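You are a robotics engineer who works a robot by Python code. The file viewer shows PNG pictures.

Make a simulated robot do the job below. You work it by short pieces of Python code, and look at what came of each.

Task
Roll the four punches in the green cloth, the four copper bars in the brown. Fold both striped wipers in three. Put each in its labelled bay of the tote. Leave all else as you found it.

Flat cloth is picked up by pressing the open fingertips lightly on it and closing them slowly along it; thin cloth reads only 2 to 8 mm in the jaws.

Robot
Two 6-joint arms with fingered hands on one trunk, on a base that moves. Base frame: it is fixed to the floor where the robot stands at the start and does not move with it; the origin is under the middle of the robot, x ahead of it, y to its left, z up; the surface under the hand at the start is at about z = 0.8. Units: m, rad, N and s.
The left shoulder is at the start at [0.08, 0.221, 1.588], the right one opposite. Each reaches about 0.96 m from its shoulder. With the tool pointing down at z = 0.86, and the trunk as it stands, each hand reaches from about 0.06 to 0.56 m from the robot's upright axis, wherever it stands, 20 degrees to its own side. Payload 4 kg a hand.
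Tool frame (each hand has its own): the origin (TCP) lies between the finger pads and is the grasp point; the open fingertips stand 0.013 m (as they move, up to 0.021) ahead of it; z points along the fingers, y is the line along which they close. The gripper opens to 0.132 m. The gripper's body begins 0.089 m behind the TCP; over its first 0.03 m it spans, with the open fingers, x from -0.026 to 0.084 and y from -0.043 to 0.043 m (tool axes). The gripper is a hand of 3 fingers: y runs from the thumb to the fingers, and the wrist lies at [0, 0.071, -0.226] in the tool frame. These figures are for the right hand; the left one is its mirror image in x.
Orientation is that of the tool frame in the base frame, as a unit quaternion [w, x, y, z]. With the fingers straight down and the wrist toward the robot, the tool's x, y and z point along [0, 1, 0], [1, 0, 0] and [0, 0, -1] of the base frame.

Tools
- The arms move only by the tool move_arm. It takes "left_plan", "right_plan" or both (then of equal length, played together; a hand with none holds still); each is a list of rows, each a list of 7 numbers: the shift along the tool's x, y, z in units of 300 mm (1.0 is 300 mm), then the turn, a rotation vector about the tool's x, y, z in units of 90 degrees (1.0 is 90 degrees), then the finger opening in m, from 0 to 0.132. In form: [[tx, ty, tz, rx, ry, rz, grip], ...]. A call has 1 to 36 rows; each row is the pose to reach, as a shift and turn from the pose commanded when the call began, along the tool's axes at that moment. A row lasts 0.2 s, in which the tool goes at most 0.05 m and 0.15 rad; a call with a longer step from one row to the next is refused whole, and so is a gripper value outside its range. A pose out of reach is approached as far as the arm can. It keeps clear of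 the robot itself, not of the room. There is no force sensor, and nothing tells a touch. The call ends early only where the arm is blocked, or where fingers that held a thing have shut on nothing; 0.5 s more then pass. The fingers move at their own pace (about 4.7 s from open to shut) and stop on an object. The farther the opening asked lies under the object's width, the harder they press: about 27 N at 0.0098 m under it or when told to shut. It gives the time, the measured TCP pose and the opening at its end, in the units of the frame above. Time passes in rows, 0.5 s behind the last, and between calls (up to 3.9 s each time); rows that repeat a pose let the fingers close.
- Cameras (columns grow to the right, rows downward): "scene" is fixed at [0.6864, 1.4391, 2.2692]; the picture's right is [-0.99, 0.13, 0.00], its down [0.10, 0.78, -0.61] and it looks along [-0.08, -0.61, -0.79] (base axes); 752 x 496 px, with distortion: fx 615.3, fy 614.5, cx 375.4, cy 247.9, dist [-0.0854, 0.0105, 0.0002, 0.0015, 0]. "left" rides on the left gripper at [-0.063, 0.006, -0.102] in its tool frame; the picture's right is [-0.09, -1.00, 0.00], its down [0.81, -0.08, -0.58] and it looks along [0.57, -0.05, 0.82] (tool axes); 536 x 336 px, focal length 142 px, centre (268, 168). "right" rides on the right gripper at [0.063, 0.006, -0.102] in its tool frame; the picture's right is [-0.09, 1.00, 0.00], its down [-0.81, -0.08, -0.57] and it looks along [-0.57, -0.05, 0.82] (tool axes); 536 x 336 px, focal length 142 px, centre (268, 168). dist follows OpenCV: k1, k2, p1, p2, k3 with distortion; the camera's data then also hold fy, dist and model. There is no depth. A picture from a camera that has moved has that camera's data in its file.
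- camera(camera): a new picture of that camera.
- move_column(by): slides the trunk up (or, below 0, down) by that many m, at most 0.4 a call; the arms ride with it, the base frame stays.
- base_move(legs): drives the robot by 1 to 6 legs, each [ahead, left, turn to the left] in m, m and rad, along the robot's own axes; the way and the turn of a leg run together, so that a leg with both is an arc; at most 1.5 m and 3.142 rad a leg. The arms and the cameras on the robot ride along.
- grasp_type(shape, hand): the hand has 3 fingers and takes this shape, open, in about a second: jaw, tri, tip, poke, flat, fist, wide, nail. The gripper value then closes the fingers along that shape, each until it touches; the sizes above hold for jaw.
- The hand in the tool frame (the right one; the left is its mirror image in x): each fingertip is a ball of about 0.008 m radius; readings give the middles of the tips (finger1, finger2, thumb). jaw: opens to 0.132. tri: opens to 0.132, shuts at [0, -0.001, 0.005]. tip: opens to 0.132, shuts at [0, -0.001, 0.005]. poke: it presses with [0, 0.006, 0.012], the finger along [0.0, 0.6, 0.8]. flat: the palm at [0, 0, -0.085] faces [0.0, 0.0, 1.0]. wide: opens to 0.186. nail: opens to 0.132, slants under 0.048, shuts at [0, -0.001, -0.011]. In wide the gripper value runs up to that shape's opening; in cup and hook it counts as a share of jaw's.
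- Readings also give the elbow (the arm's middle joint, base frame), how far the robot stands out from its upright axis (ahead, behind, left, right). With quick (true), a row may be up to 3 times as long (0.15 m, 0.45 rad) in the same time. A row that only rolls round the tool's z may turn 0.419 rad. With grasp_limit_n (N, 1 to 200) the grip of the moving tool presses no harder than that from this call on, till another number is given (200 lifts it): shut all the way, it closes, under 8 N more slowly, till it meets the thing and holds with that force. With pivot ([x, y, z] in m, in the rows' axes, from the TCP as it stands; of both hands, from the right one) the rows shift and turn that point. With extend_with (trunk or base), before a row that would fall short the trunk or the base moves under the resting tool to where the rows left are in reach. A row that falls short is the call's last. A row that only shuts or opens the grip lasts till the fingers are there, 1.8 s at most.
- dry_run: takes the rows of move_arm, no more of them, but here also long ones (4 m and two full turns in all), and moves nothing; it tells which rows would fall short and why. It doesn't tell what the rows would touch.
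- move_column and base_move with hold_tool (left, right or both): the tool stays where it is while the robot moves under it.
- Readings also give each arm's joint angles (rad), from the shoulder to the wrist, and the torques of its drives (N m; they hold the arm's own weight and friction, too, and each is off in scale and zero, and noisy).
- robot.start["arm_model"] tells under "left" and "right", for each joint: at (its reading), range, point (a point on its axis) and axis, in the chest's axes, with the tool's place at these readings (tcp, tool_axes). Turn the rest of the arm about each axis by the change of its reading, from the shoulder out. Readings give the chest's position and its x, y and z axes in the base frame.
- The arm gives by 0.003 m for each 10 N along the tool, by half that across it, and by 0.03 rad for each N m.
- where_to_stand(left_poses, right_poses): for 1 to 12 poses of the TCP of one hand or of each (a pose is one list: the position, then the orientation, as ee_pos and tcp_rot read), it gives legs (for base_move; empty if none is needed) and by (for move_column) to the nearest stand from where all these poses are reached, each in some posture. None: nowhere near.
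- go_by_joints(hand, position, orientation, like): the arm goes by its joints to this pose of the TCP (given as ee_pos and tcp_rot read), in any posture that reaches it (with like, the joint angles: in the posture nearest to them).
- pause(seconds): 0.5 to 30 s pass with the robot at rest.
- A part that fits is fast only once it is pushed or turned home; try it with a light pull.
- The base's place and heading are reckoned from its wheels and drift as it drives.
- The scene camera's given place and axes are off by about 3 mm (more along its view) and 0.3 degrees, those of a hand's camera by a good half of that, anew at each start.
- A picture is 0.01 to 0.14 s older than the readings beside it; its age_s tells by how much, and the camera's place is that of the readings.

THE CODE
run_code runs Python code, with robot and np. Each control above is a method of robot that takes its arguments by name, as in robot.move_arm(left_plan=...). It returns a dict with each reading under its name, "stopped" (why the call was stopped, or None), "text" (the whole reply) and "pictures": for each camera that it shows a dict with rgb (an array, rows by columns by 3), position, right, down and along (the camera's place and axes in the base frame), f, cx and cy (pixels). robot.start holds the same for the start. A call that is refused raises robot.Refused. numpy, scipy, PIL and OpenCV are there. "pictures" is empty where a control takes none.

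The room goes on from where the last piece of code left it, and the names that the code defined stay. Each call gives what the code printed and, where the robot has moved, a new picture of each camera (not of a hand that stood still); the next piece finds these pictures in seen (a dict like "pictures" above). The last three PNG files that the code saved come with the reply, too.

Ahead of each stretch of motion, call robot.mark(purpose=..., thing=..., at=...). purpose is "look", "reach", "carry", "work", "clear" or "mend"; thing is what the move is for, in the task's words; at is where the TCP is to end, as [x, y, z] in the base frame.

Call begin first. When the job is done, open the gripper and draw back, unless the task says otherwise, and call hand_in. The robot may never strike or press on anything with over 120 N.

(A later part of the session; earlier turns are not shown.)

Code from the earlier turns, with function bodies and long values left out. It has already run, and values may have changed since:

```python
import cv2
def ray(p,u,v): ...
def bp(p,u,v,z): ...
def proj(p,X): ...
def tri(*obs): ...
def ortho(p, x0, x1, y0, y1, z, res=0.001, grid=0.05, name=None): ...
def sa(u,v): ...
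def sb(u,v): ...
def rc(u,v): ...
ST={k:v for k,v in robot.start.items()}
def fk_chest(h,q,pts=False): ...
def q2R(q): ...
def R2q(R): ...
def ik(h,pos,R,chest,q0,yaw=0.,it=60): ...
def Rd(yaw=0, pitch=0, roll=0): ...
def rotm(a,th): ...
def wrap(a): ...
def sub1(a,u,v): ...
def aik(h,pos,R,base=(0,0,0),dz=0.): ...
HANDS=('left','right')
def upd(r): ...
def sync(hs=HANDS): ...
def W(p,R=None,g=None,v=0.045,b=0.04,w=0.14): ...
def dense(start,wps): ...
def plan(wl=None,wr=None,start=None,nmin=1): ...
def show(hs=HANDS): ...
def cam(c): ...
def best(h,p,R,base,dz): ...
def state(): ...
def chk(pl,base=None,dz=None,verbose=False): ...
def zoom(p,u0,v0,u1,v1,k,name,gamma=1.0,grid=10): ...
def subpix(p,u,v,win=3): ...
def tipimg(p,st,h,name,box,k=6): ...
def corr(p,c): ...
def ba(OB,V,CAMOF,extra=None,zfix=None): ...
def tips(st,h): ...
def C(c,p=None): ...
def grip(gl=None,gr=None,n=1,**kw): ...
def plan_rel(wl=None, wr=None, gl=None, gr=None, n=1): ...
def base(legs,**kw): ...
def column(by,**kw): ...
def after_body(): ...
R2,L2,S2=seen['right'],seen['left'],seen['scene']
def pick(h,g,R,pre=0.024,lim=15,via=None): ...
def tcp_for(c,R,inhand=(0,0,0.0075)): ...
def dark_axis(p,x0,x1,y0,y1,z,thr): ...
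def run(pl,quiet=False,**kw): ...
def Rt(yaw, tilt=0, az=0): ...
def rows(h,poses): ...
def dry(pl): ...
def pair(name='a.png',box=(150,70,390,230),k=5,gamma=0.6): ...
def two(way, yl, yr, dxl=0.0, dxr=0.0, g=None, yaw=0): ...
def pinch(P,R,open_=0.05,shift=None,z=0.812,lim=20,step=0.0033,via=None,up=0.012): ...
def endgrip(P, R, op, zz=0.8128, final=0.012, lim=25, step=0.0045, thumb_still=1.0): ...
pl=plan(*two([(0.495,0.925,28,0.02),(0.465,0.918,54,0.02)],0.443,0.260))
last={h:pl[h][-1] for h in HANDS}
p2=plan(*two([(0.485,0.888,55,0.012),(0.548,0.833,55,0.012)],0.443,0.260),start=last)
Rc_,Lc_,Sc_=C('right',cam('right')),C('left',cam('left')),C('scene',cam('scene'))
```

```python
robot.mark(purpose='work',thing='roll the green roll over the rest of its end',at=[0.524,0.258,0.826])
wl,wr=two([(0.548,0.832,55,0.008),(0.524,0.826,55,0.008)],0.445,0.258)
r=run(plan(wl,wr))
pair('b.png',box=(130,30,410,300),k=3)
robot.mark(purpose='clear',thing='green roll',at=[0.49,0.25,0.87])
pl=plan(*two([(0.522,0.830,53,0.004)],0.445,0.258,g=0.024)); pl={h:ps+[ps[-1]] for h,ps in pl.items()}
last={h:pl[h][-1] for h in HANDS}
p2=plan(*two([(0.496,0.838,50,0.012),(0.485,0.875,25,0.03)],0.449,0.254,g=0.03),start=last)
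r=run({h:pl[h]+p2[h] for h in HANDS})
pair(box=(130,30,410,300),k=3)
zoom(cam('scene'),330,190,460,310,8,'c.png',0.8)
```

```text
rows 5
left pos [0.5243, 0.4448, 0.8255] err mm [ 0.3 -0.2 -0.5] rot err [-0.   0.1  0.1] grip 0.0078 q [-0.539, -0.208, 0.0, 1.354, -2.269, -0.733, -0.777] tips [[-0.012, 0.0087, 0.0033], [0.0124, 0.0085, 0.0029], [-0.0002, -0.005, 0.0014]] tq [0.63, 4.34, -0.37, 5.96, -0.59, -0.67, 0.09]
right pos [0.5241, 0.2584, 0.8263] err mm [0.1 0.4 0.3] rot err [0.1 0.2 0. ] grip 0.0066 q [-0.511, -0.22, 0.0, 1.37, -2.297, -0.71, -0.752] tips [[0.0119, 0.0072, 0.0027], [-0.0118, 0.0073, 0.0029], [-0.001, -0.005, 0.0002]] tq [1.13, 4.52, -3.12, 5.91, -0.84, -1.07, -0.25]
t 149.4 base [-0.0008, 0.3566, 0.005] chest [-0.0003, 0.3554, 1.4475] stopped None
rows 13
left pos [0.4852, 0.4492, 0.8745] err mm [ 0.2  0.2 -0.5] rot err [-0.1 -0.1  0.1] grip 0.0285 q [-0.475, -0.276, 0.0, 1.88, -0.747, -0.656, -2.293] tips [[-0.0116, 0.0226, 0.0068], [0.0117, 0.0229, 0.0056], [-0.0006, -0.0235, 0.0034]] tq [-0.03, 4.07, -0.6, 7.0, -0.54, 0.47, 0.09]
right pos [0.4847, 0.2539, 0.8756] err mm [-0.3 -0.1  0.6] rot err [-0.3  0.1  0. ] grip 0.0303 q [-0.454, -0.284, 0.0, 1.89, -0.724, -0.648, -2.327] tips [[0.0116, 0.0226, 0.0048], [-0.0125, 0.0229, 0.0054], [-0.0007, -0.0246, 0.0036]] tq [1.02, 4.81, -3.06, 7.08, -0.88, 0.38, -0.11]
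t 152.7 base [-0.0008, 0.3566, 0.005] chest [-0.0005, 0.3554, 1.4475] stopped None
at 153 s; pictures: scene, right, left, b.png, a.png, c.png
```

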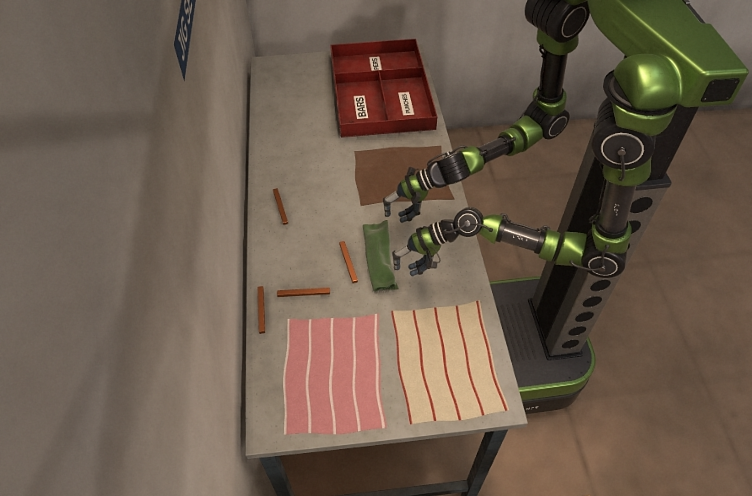

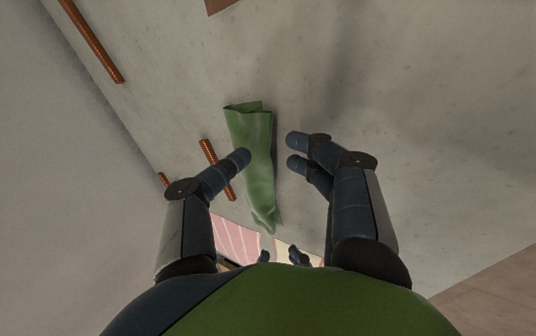

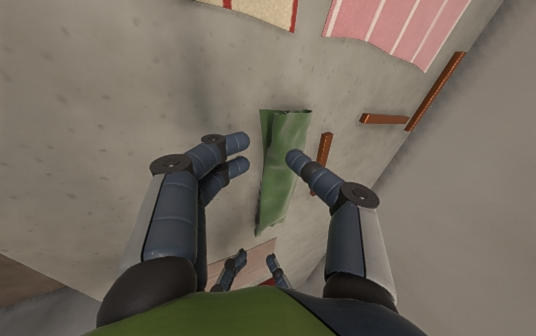

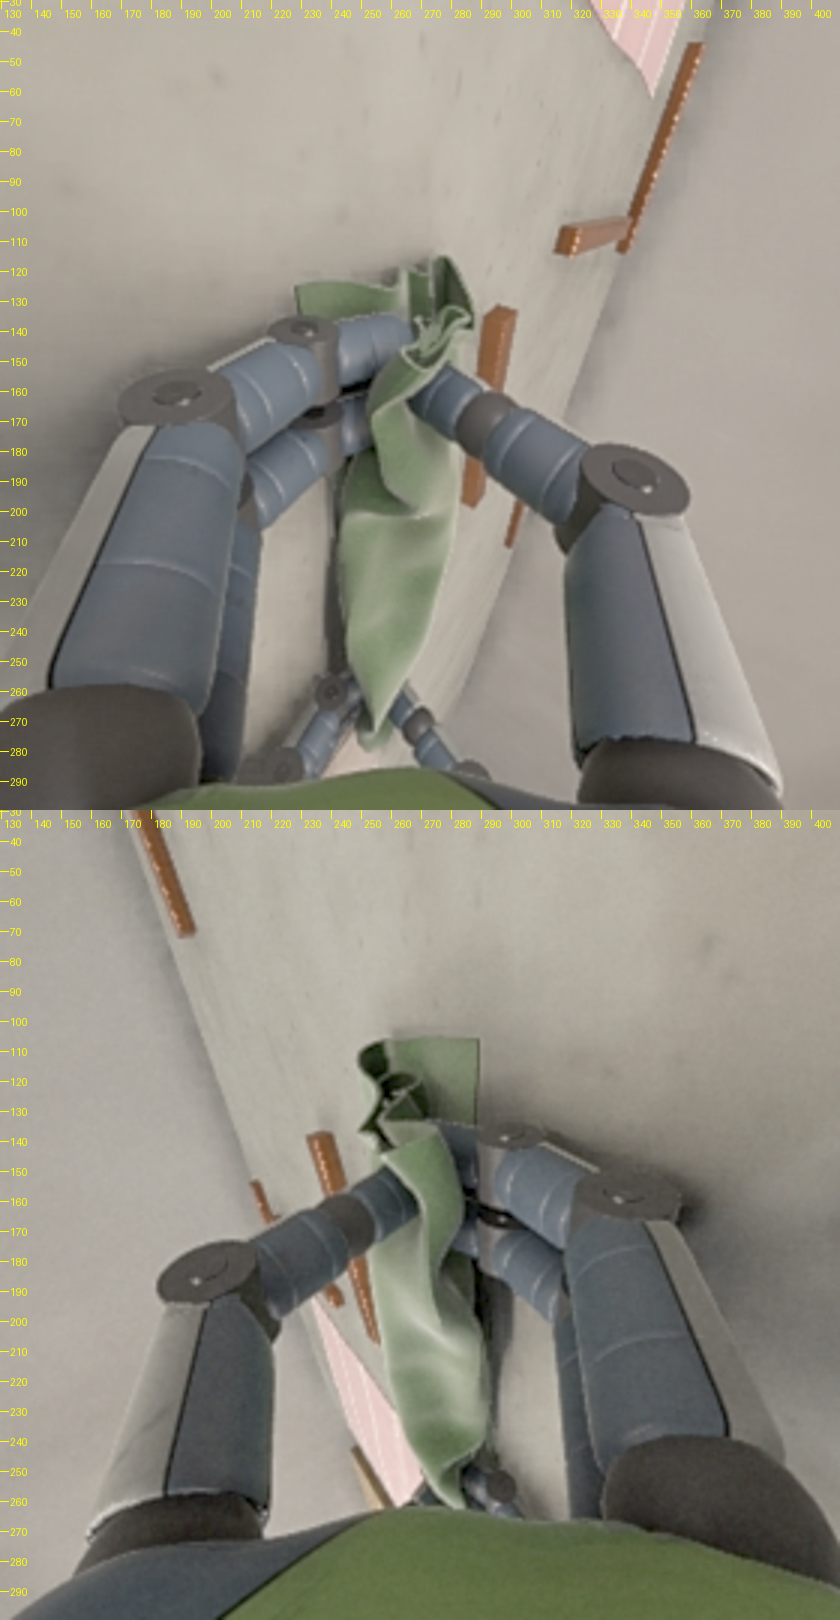

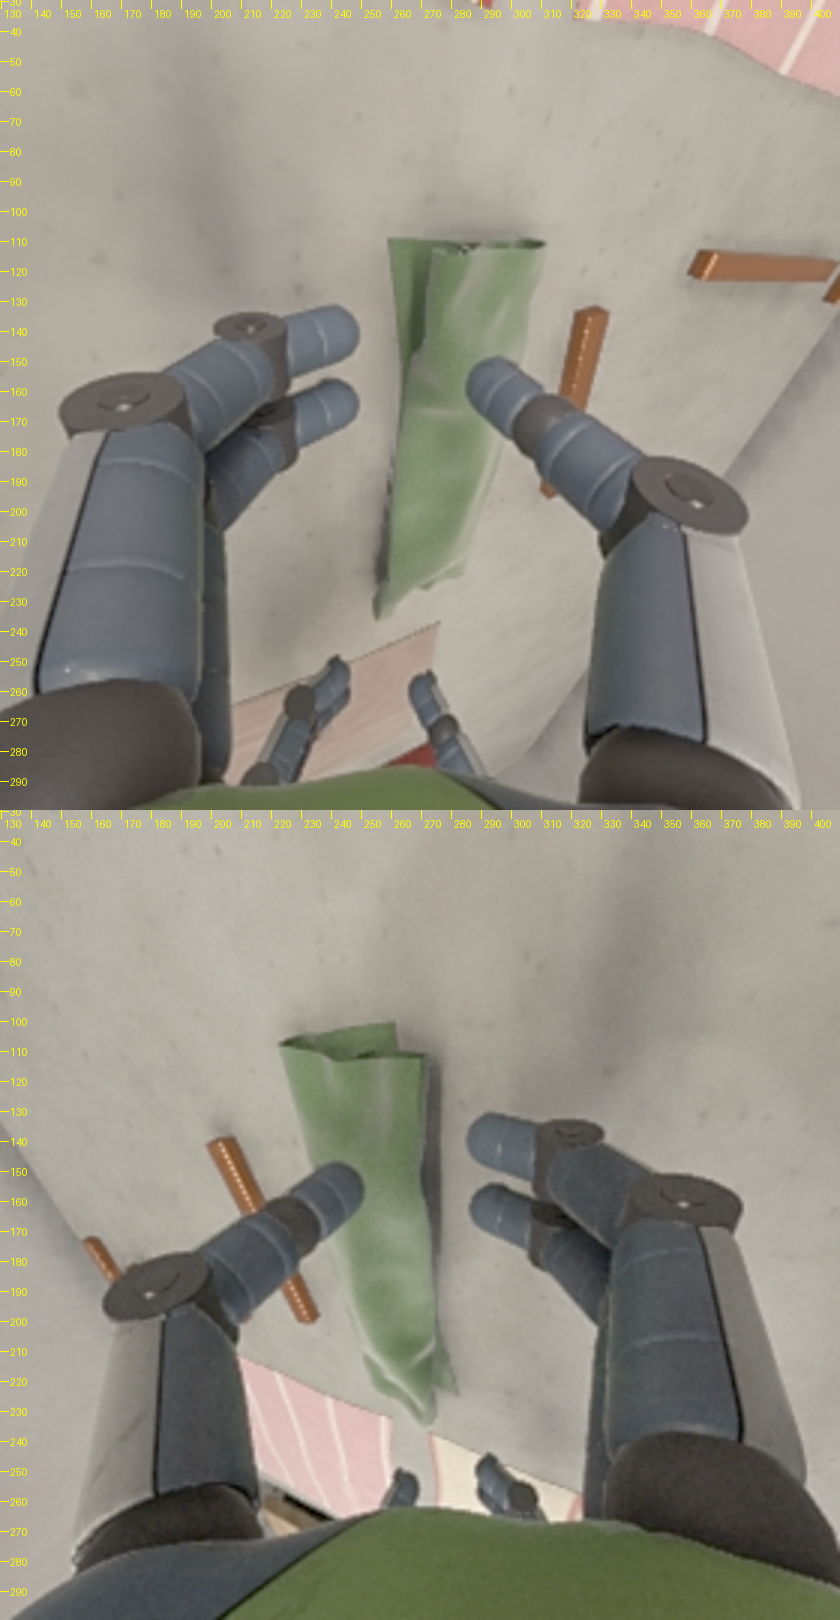

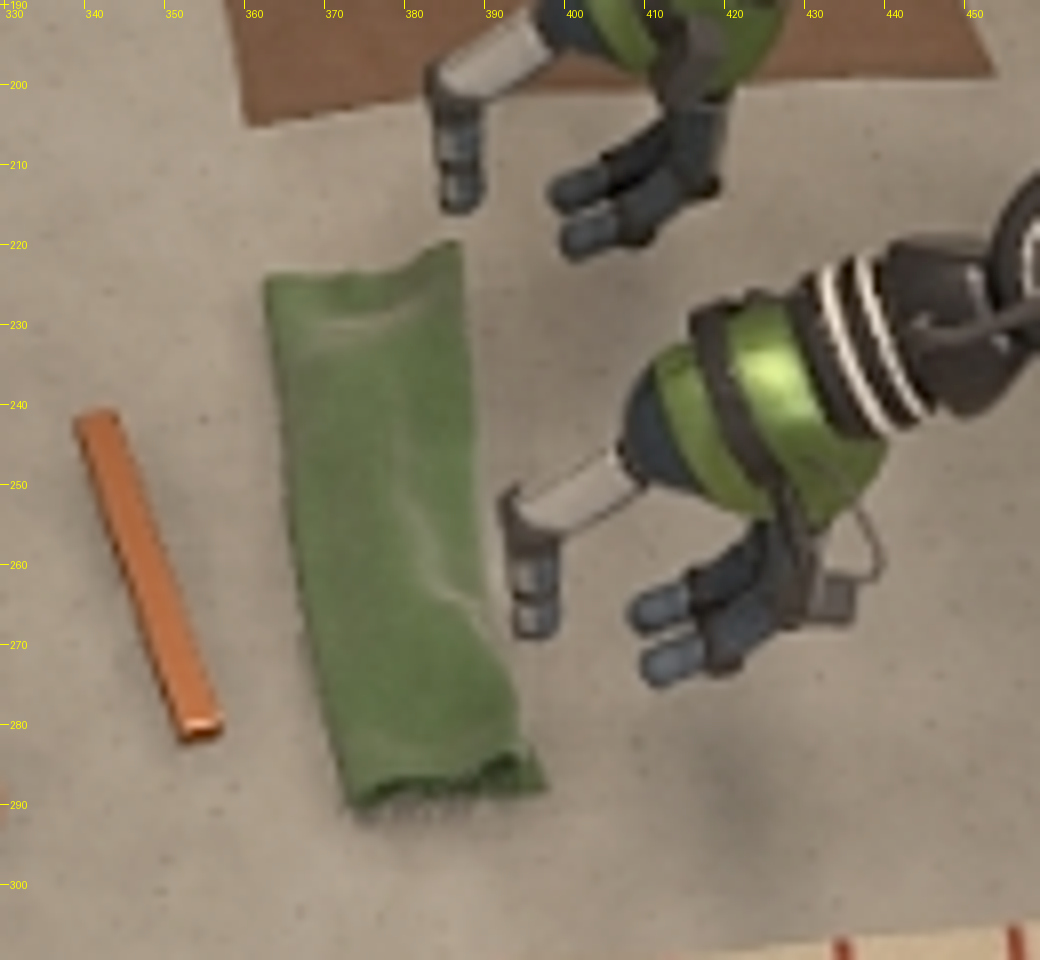

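```python
Rc_,Lc_,Sc_=C('right',cam('right')),C('left',cam('left')),C('scene',cam('scene'))
def copper(p,x0,x1,y0,y1,z,res=0.0005):
    a=np.array(ortho(p,x0,x1,y0,y1,z,res,0)).astype(float); r_,g_,b_=a[...,0],a[...,1],a[...,2]
    m=((r_>1.45*g_)&(g_>1.25*b_)&(r_>40)).astype(np.uint8); m=cv2.morphologyEx(m,cv2.MORPH_CLOSE,np.ones((9,9),np.uint8))
    n,lab,st,_=cv2.connectedComponentsWithStats(m); out=[]
    for k in range(1,n):
        if st[k,4]*res*res<6e-4: continue
        i,j=np.nonzero(lab==k); P=np.c_[x1-i*res,y1-j*res]; c=P.mean(0); V_=np.linalg.svd(P-c,full_matrices=False)[2]; s=(P-c)@V_[0]; t=(P-c)@V_[1]
        out.append((c.round(4),round(float(np.degrees(np.arctan2(V_[0][1],V_[0][0]))%180),1),round(float(np.ptp(s)),4),round(float(np.percentile(t,98)-np.percentile(t,2)),4)))
    return out
print('scene',*copper(Sc_,0.6,0.93,0.0,0.6,0.807),sep='\n')
print('R2',*copper(C('right',R2),0.6,0.93,0.0,0.6,0.807),sep='\n')
print('L',*copper(Lc_,0.6,0.93,0.0,0.6,0.807),sep='\n')
for bx in(0.15,0.17,0.19):
  for by in(0.36,0.40,0.43,0.46):
    m=[]
    for h,p_,R_ in(('left',[0.895,0.492,0.813],Rt(-180,5)),('left',[0.89,0.492,0.87],Rt(-180,5)),('right',[0.636,0.36,0.813],Rt(190,0)),('right',[0.636,0.36,0.87],Rt(190,0))):
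        s=aik(h,p_,R_,(bx,by,0),-0.14); m.append((round(float(s[1][0]),2),round(float(s[1][1][3]),2)) if s else None)
    print(bx,by,m)
for by in(-0.02,0.02,0.06):
    m=[]
    for h,p_,R_ in(('right',[0.828,0.113,0.813],Rt(190,0)),('left',[0.775,0.447,0.813],Rt(-92,0)),('left',[0.47,0.017,0.82],Rt(-180,0)),('right',[0.46,0.017,0.82],Rt(180,25))):
        s=aik(h,p_,R_,(0.17,by,0),-0.14); m.append((round(float(s[1][0]),2),round(float(s[1][1][3]),2)) if s else None)
    print(by,m)
ortho(Sc_,0.2,0.95,-0.2,0.65,0.802,0.0007,0.05,'a.png')
```

```text
scene
(array([0.8936, 0.4953]), 91.0, 0.155, 0.0162)
(array([0.8293, 0.115 ]), 101.0, 0.1573, 0.015)
(array([0.7728, 0.4521]), 176.8, 0.15, 0.0212)
(array([0.6358, 0.3599]), 99.4, 0.1567, 0.017)
R2
(array([0.8293, 0.1138]), 100.8, 0.1526, 0.016)
(array([0.7669, 0.4476]), 177.5, 0.1304, 0.0284)
L
(array([0.8938, 0.495 ]), 90.6, 0.1507, 0.0409)
(array([0.7731, 0.451 ]), 176.6, 0.1672, 0.0147)
(array([0.6308, 0.4032]), 104.8, 0.0752, 0.0243)
0.15 0.36 [(0.21, 0.47), (0.1, 0.89), (0.34, 1.54), (0.28, 1.7)]
0.15 0.4 [None, (0.21, 0.84), (0.23, 1.59), (0.18, 1.76)]
0.15 0.43 [None, (0.29, 0.78), (0.14, 1.63), (0.1, 1.8)]
0.15 0.46 [None, (0.38, 0.7), (0.04, 1.66), (0.02, 1.83)]
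0.17 0.36 [(0.16, 0.71), (0.09, 1.02), (0.37, 1.59), (0.31, 1.76)]
0.17 0.4 [(0.31, 0.63), (0.2, 0.97), (0.26, 1.65), (0.21, 1.81)]
0.17 0.43 [(0.43, 0.54), (0.28, 0.93), (0.16, 1.68), (0.13, 1.85)]
0.17 0.46 [(0.33, 0.37), (0.36, 0.86), (0.06, 1.71), (0.04, 1.88)]
0.19 0.36 [(0.15, 0.86), (0.09, 1.13), (0.4, 1.63), (0.34, 1.8)]
0.19 0.4 [(0.28, 0.8), (0.2, 1.09), (0.29, 1.69), (0.24, 1.86)]
0.19 0.43 [(0.38, 0.74), (0.27, 1.04), (0.19, 1.73), (0.15, 1.9)]
0.19 0.46 [(0.49, 0.65), (0.35, 0.99), (0.09, 1.76), (0.06, 1.93)]
-0.02 [None, (0.8, 0.83), (0.62, 1.95), (0.49, 1.73)]
0.02 [(0.34, 0.37), (0.75, 0.91), (0.68, 1.88), (0.52, 1.8)]
0.06 [(0.35, 0.66), (0.69, 0.97), (0.73, 1.81), (0.57, 1.86)]
at 153 s; pictures: a.png
```

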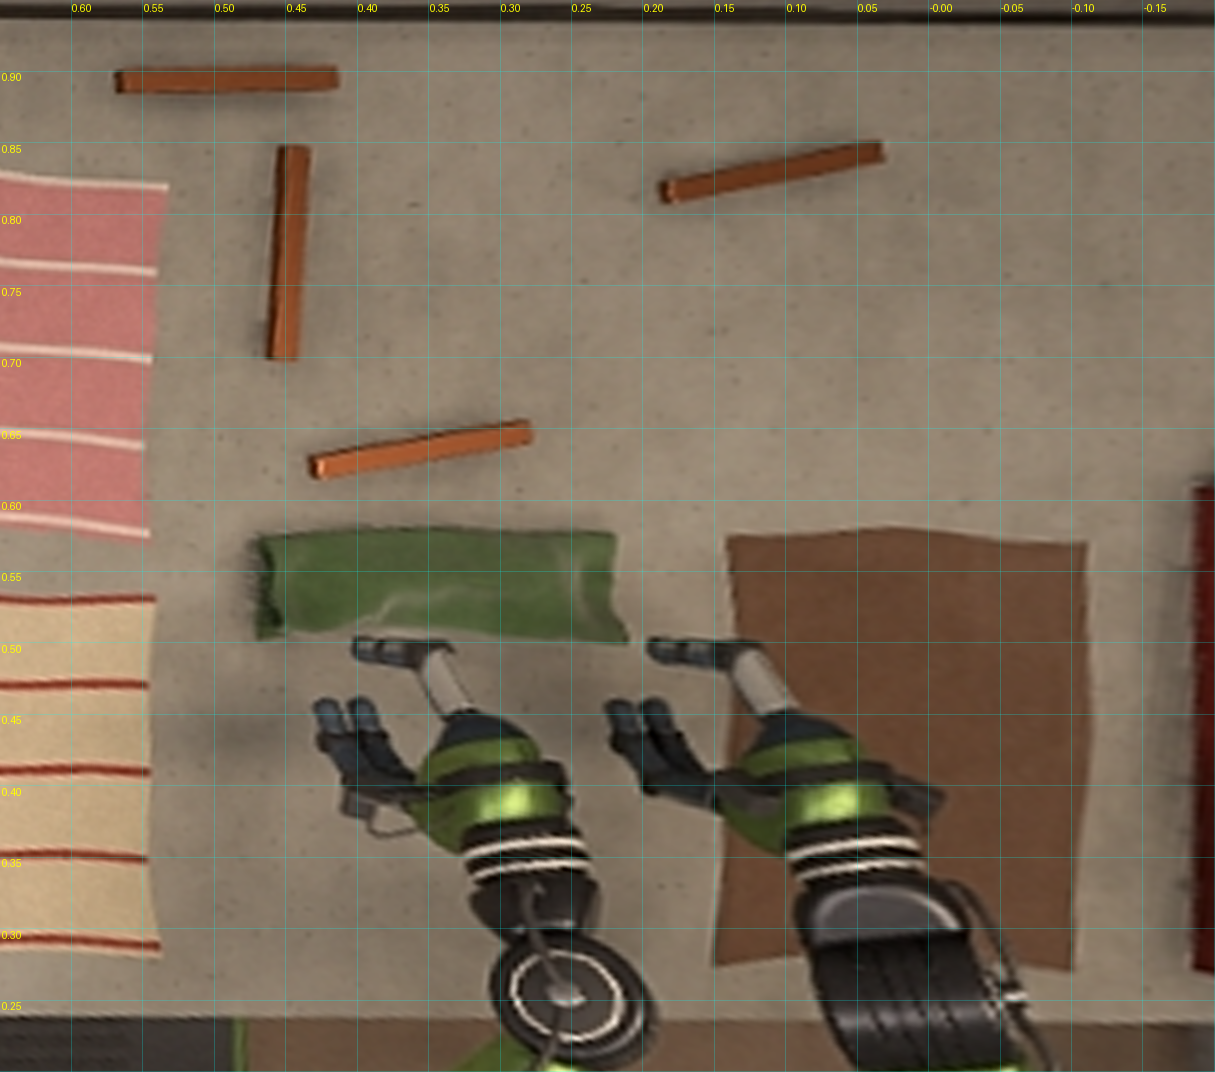

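```python
off=np.array([0.18,0.034,0])
wl=[W(np.array([0.85,0.495,0.868])-off,Rt(-179,5),0.026)]
wr=[W(np.array([0.636,0.360,0.872])-off,Rt(189.4,0),0.028)]
pl=plan(wl,wr); chk(pl)
if dry(pl):
    robot.mark(purpose='reach',thing='two copper bars',at=[0.85,0.495,0.868])
    r=run(pl,quiet=True); r=base([[0.18,0.033,-0.005]])
    Rc_,Lc_=C('right',cam('right')),C('left',cam('left'))
    ortho(Lc_,0.68,0.99,0.35,0.62,0.813,0.0003,0.02,'a.png'); ortho(Rc_,0.48,0.70,0.2,0.5,0.813,0.0003,0.02,'b.png')
    print(copper(Lc_,0.85,0.93,0.38,0.6,0.807),copper(Rc_,0.6,0.68,0.25,0.47,0.807))
```

```text
left N 6 min margin 0.20 at 5 max joint step 0.17 end q [-0.24  0.37  0.    1.24 -0.23 -0.85 -2.8 ]
right N 6 min margin 0.26 at 5 max joint step 0.12 end q [-0.52 -0.08  0.    1.84 -0.26 -1.11 -2.74]
dry 6 ['every row is in reach']
stopped None
left pos [0.8516, 0.4908, 0.8663] err mm [0. 0. 0.] rot err [0. 0. 0.] grip 0.0252 q [-0.229, 0.367, 0.0, 1.246, -0.229, -0.855, -2.813] tips [[-0.0116, 0.0221, 0.0052], [0.012, 0.0206, 0.0056], [0.0005, -0.0218, 0.0033]] tq [-0.41, 14.65, -0.71, 6.71, -0.22, 0.44, 0.07]
right pos [0.6368, 0.3573, 0.8715] err mm [0. 0. 0.] rot err [0. 0. 0.] grip 0.0288 q [-0.532, -0.07, 0.0, 1.833, -0.262, -1.11, -2.735] tips [[0.0124, 0.0219, 0.0053], [-0.0117, 0.0222, 0.0046], [-0.0003, -0.0229, 0.0039]] tq [0.92, 7.37, -2.95, 7.23, -0.76, 0.26, -0.1]
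t 156.6 base [0.1758, 0.3855, -0.007] chest [0.1831, 0.3891, 1.4474] stopped None
[(array([0.8964, 0.5205]), 91.2, 0.1013, 0.0177)] [(array([0.6397, 0.3612]), 99.5, 0.1526, 0.016)]
at 157 s; pictures: scene, right, left, a.png, b.png
```

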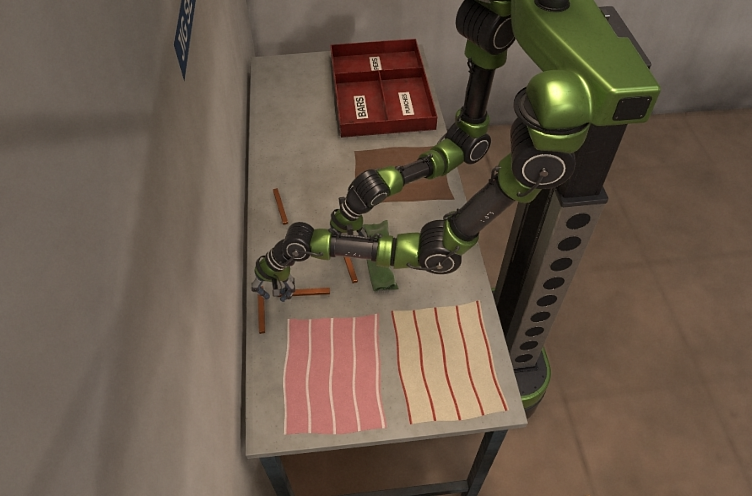

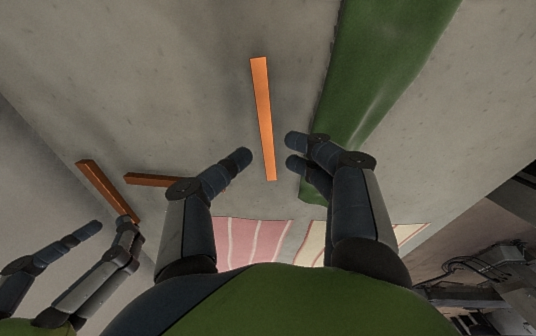

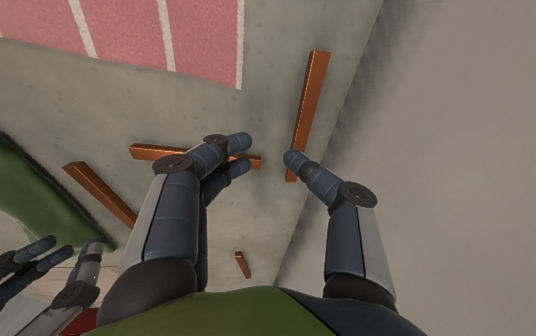

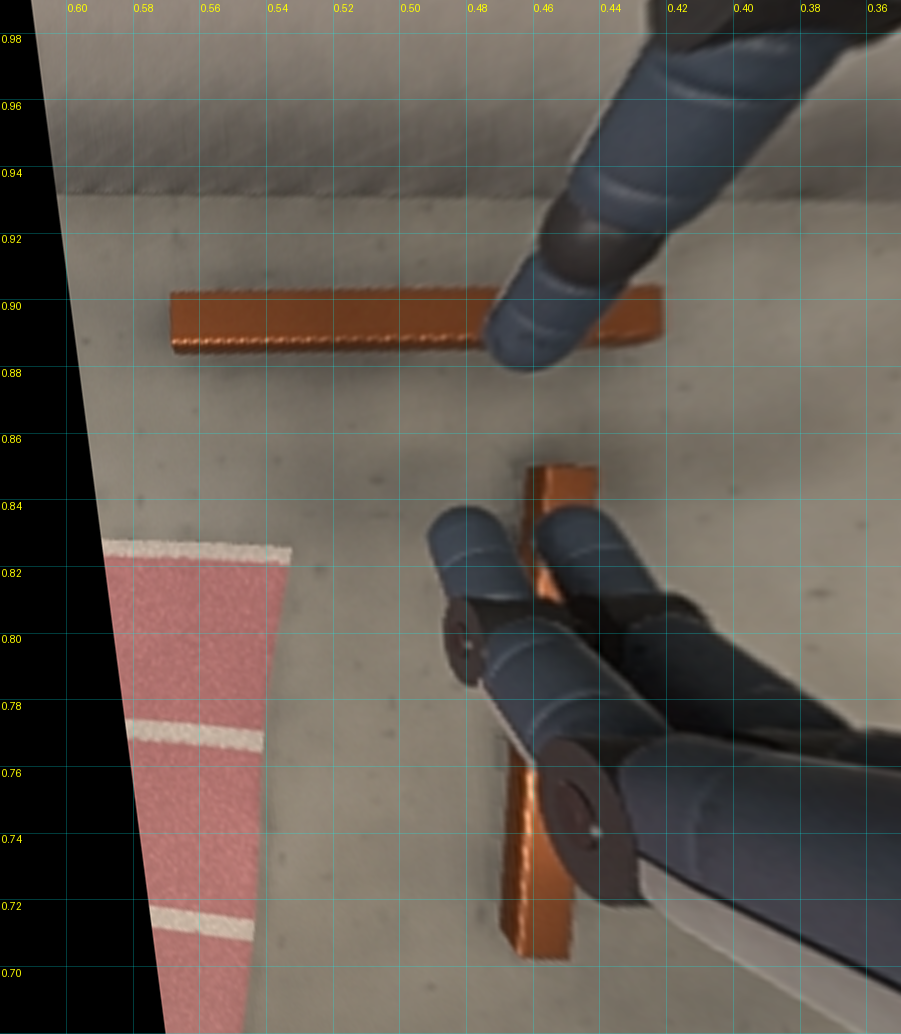

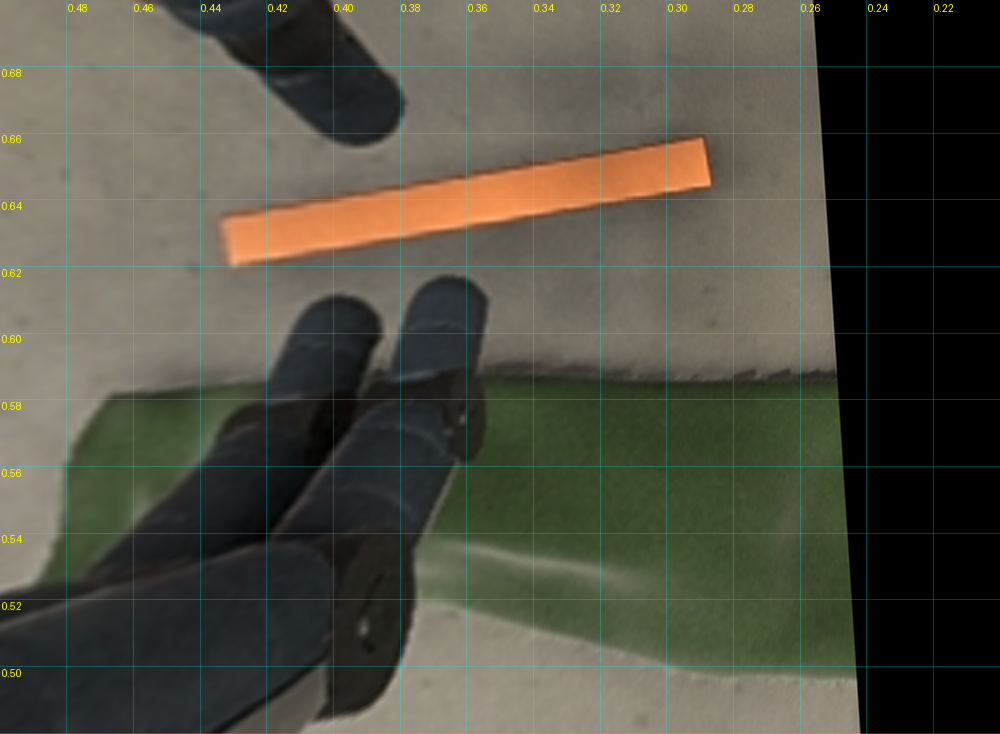

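```python
gl=np.array([0.8945,0.4945,0.8122]); gr=np.array([0.6397,0.3612,0.8120]); Rl_,Rr_=Rt(-179.2,2),Rt(189.5,-1)
robot.mark(purpose='reach',thing='two copper bars',at=list(gl))
pl=plan([W(gl+[-0.004,0,0.03],Rl_,0.025,b=0.012,v=0.025),W(gl+[-0.001,0,0],None,0.025,v=0.01)],[W(gr+[0,0,0.025],Rr_,0.027,b=0.01),W(gr,None,0.025,v=0.01)])
pl['left']+=[[gl+[-0.001,0,0],Rl_,0.025],[gl,Rl_,0.018],[gl,Rl_,0.0]]; pl['right']+=[[gr,Rr_,0.025],[gr,Rr_,0.018],[gr,Rr_,0.0]]
chk(pl); r=run(pl,grasp_limit_n=20)
pair(box=(190,30,350,230),k=3)
```

```text
left N 9 min margin 0.18 at 0 max joint step 0.16 end q [-0.2   0.63  0.    0.67 -0.26 -0.59 -2.76]
right N 9 min margin 0.27 at 0 max joint step 0.06 end q [-0.53 -0.04  0.    1.62 -0.27 -0.95 -2.7 ]
rows 9
left pos [0.8934, 0.4937, 0.8137] err mm [-1.1 -0.8  1.5] rot err [-0.2 -0.  -0.2] grip 0.0171 q [-0.201, 0.6, 0.0, 0.721, -0.25, -0.611, -2.772] tips [[-0.0119, 0.0146, 0.0047], [0.0118, 0.0141, 0.0045], [0.0001, -0.0132, 0.002]] tq [0.12, 18.01, -0.33, 5.94, -0.19, 0.48, 0.09]
right pos [0.6388, 0.361, 0.8127] err mm [-0.9 -0.2  0.7] rot err [ 0.1 -0.2 -0. ] grip 0.0189 q [-0.531, -0.049, 0.0, 1.641, -0.274, -0.955, -2.695] tips [[0.0119, 0.0133, 0.0043], [-0.0121, 0.0136, 0.0036], [-0.0009, -0.0125, 0.0013]] tq [1.4, 8.2, -3.0, 6.81, -0.67, 0.34, -0.16]
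t 159.4 base [0.1757, 0.3855, -0.007] chest [0.1812, 0.3888, 1.4474] stopped None
at 159 s; pictures: scene, right, left, a.png
```

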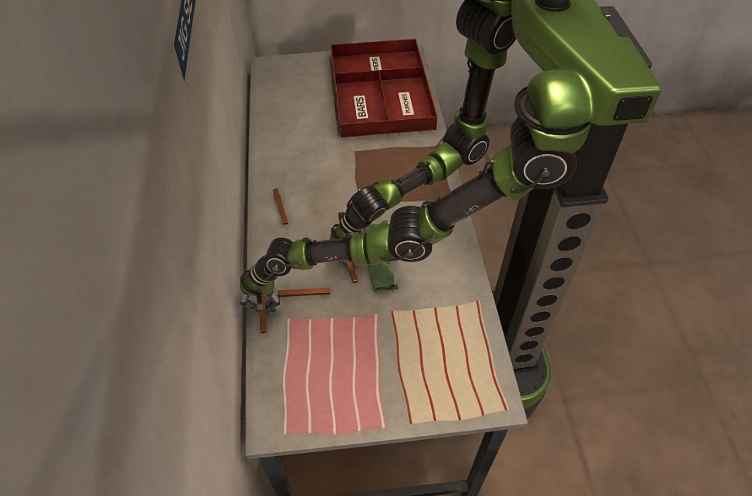

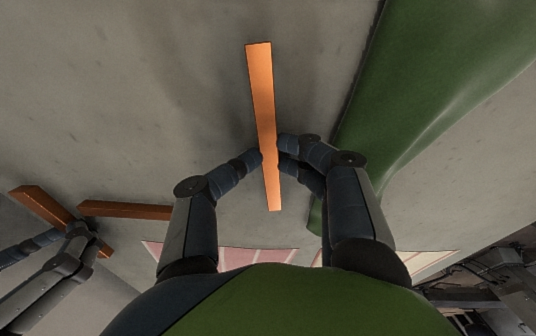

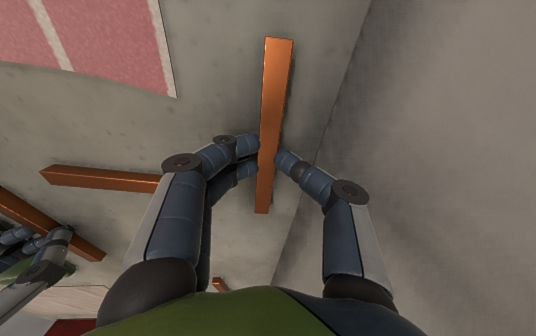

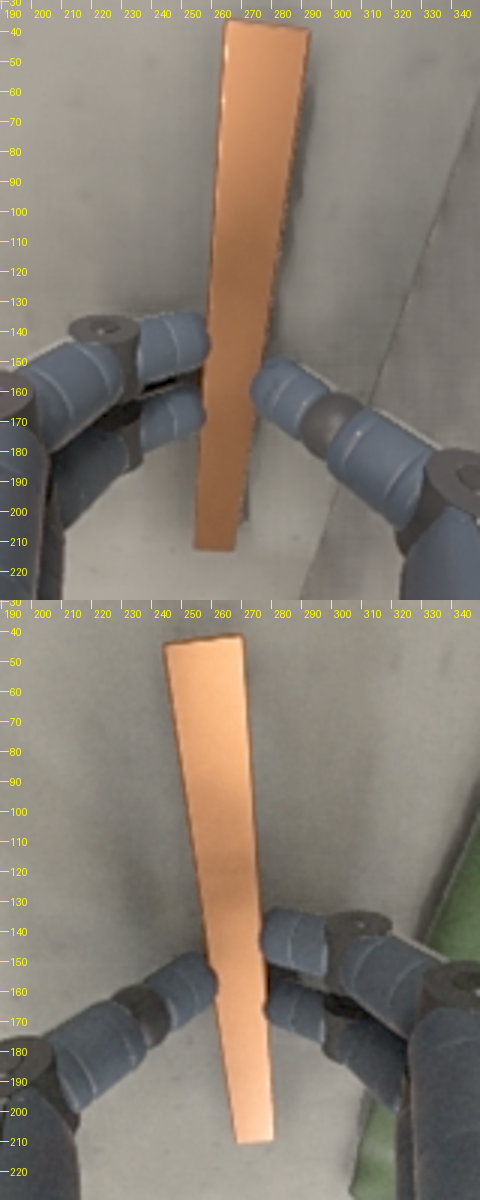

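```python
robot.mark(purpose='carry',thing='two copper bars to the brown cloth',at=[0.4795,0.012,0.87])
off=np.array([0.004,-0.335,0])
wl=[W(gl+[-0.003,0,0.03],None,v=0.009,b=0.012),W(gl+[-0.05,-0.01,0.065],None,v=0.03,b=0.03),W(np.array([0.4795,0.012,0.872])-off,Rt(-180,0))]
wr=[W(gr+[0,0,0.03],None,v=0.009,b=0.012),W(gr+[-0.005,-0.03,0.075],None,v=0.03,b=0.03),W(np.array([0.57,-0.17,0.905])-off,Rt(160,0))]
pl=plan(wl,wr); chk(pl)
if dry(pl):
    r=run(pl)
    if min(ST['left_grip_width'],ST['right_grip_width'])>0.012:
        r=base([[0.006,-0.335,0.005]])
        Lc_=C('left',cam('left')); ortho(Lc_,0.25,0.62,-0.16,0.19,0.802,0.0004,0.02,'a.png')
```

```text
left N 16 min margin 0.18 at 4 max joint step 0.17 end q [-1.05 -0.22  0.    1.97 -0.6  -1.4  -2.09]
right N 16 min margin 0.18 at 7 max joint step 0.06 end q [-0.1  -0.36  0.    2.18 -0.3  -1.19 -2.67]
dry 16 ['every row is in reach']
rows 16
left pos [0.4739, 0.3471, 0.8723] err mm [-1.6  0.1  0.3] rot err [-0.1 -0.2  0.2] grip 0.0168 q [-1.066, -0.222, 0.0, 1.974, -0.614, -1.405, -2.07] tips [[-0.0119, 0.0146, 0.0047], [0.0118, 0.0141, 0.0045], [0.0001, -0.0132, 0.002]] tq [0.58, 5.38, -0.77, 7.35, -0.66, 0.22, 0.03]
right pos [0.5644, 0.1642, 0.9057] err mm [-1.6 -0.8  0.7] rot err [-0.1  0.1  0. ] grip 0.0186 q [-0.096, -0.368, 0.0, 2.189, -0.298, -1.185, -2.684] tips [[0.0119, 0.0133, 0.0043], [-0.0121, 0.0136, 0.0036], [-0.0009, -0.0125, 0.0013]] tq [1.1, 3.46, -3.01, 7.84, -0.87, 0.43, -0.16]
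t 163.2 base [0.1757, 0.3855, -0.007] chest [0.1791, 0.3881, 1.4475] stopped None
stopped None
left pos [0.4804, 0.0138, 0.8723] err mm [0. 0. 0.] rot err [0. 0. 0.] grip 0.0153 q [-1.065, -0.222, 0.0, 1.974, -0.613, -1.405, -2.072] tips [[-0.0116, 0.0133, 0.0041], [0.0122, 0.0124, 0.0036], [-0.0003, -0.0135, 0.003]] tq [0.01, 6.09, -0.22, 7.63, -0.84, 0.27, 0.09]
right pos [0.5718, -0.1681, 0.9063] err mm [0. 0. 0.] rot err [0. 0. 0.] grip 0.0177 q [-0.098, -0.368, 0.0, 2.189, -0.3, -1.185, -2.683] tips [[0.0119, 0.0133, 0.0043], [-0.0121, 0.0136, 0.0036], [-0.0009, -0.0125, 0.0013]] tq [1.57, 2.72, -2.87, 7.6, -0.76, 0.56, -0.16]
t 165.6 base [0.1865, 0.0534, 0.001] chest [0.185, 0.0545, 1.4475] stopped None
at 166 s; pictures: scene, right, left, a.png
```

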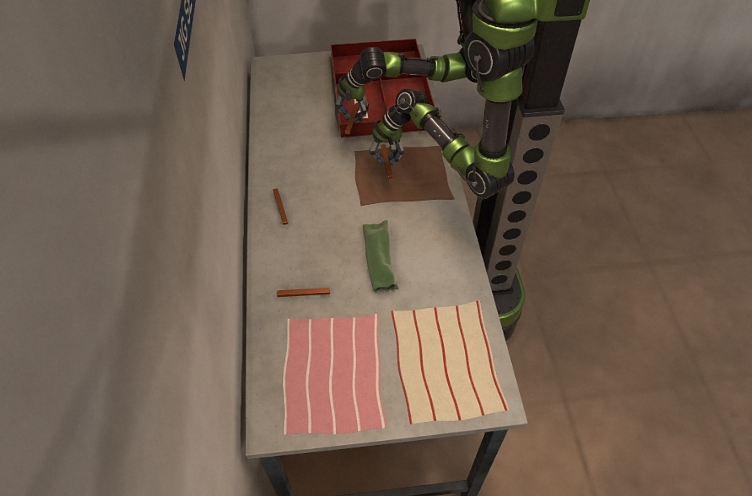

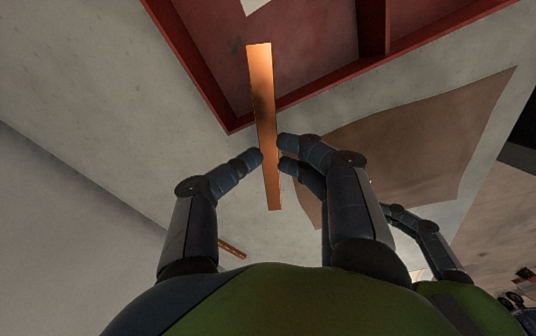

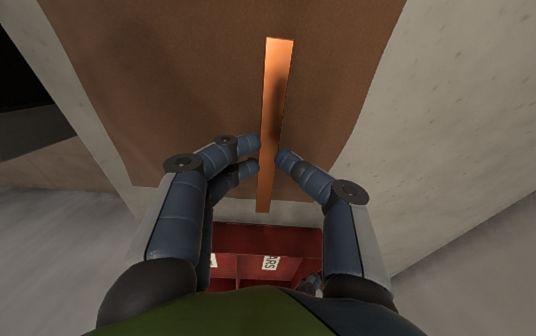

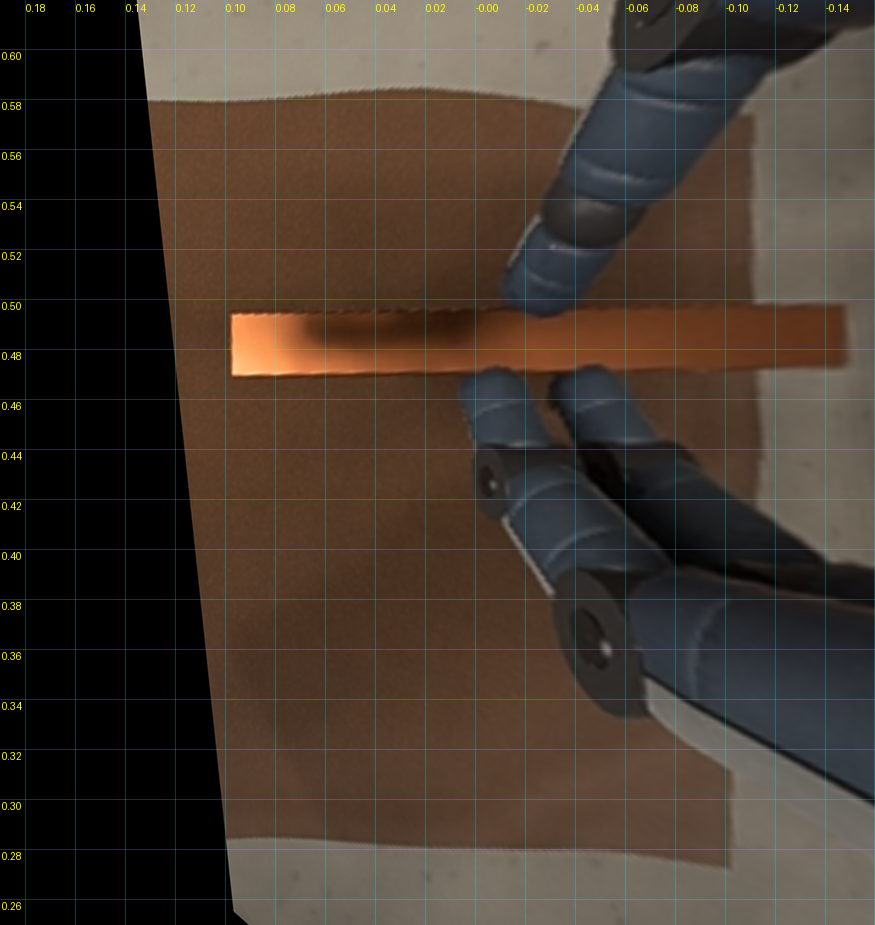

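```python
b1=np.array([0.4825,0.012,0.8152])
robot.mark(purpose='carry',thing='first copper bar onto the brown cloth',at=list(b1))
r=run(plan([W(b1+[0,0,0.015],Rt(-181,1),b=0.008,v=0.025),W(b1,None,v=0.008)]))
robot.mark(purpose='clear',thing='first copper bar',at=list(b1+[0,0,0.05]))
r=grip(gl=0.025,quiet=True)
Lc_=C('left',cam('left')); print(copper(Lc_,0.46,0.51,-0.08,0.1,0.812))
Rp=Rt(179,20); b2=tcp_for([0.4640,0.012,0.8115],Rp,(0,0,0.0077))
robot.mark(purpose='carry',thing='second copper bar onto the brown cloth',at=list(b2))
wl=[W(b1+[0,0.005,0.05],None,v=0.025,b=0.025),W([0.60,0.24,0.885],Rt(-140,0),0.026,b=0.08),W([0.775,0.452,0.862],Rt(-93,0),0.027)]
wr=[W([0.555,-0.155,0.905],Rt(163,2),v=0.0045,b=0.008),W(b2+[0.01,-0.04,0.075],Rt(176,16),b=0.03),W(b2+[0,0,0.022],Rp,v=0.025)]
pl=plan(wl,wr); chk(pl); print([round(float(np.linalg.norm(a[0]-b[0])),2) for a,b in zip(pl['left'],pl['right'])])
if dry(pl):
    r=run(pl)
    Rc_,Lc_=C('right',cam('right')),C('left',cam('left'))
    zoom(Rc_,190,10,350,230,4,'a.png',0.7); ortho(Rc_,0.42,0.54,-0.1,0.12,0.812,0.0002,0.01,'b.png')
    print(copper(Lc_,0.68,0.88,0.4,0.5,0.810))
```

```text
rows 5
left pos [0.4824, 0.0099, 0.8153] err mm [-0.1 -2.1  0.1] rot err [-0.  0.  0.] grip 0.0153 q [-1.07, -0.22, 0.0, 1.805, -0.644, -1.251, -1.984] tips [[-0.0116, 0.0133, 0.0041], [0.0122, 0.0124, 0.0036], [-0.0003, -0.0135, 0.003]] tq [-0.26, 4.94, -0.52, 6.88, -0.8, 0.29, 0.1]
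t 166.9 base [0.1865, 0.0531, 0.001] chest [0.1855, 0.0514, 1.4475] stopped None
[(array([0.4847, 0.0323]), 88.3, 0.1683, 0.0471)]
left N 16 min margin 0.51 at 5 max joint step 0.15 end q [ 0.2   0.37  0.    1.24 -0.68 -1.44 -1.8 ]
right N 16 min margin 0.30 at 8 max joint step 0.24 end q [-1.3  -0.51  0.    1.98 -1.06 -1.3  -1.6 ]
[0.21, 0.21, 0.21, 0.24, 0.27, 0.3, 0.33, 0.36, 0.38, 0.39, 0.42, 0.44, 0.48, 0.51, 0.53, 0.54]
dry 16 ['every row is in reach']
rows 16
left pos [0.7757, 0.4512, 0.8633] err mm [ 0.7 -0.8  1.3] rot err [ 0.1 -0.   0. ] grip 0.027 q [0.209, 0.379, 0.0, 1.236, -0.679, -1.436, -1.798] tips [[-0.0109, 0.0207, 0.0051], [0.0112, 0.0211, 0.0049], [-0.0003, -0.0224, 0.0046]] tq [0.44, 15.03, -0.63, 6.43, -0.63, 0.15, 0.09]
right pos [0.4616, 0.0104, 0.841] err mm [ 0.2 -1.6  0.3] rot err [ 0.2  0.  -0. ] grip 0.0177 q [-1.288, -0.508, 0.0, 1.977, -1.056, -1.285, -1.606] tips [[0.0119, 0.0133, 0.0043], [-0.0121, 0.0136, 0.0036], [-0.0009, -0.0125, 0.0013]] tq [1.88, 0.0, -2.94, 7.67, -1.52, 0.02, -0.18]
t 172.1 base [0.1865, 0.0531, 0.001] chest [0.1866, 0.0523, 1.4475] stopped None
[(array([0.7782, 0.4506]), 176.5, 0.1506, 0.0154)]
at 172 s; pictures: scene, right, left, a.png, b.png
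```

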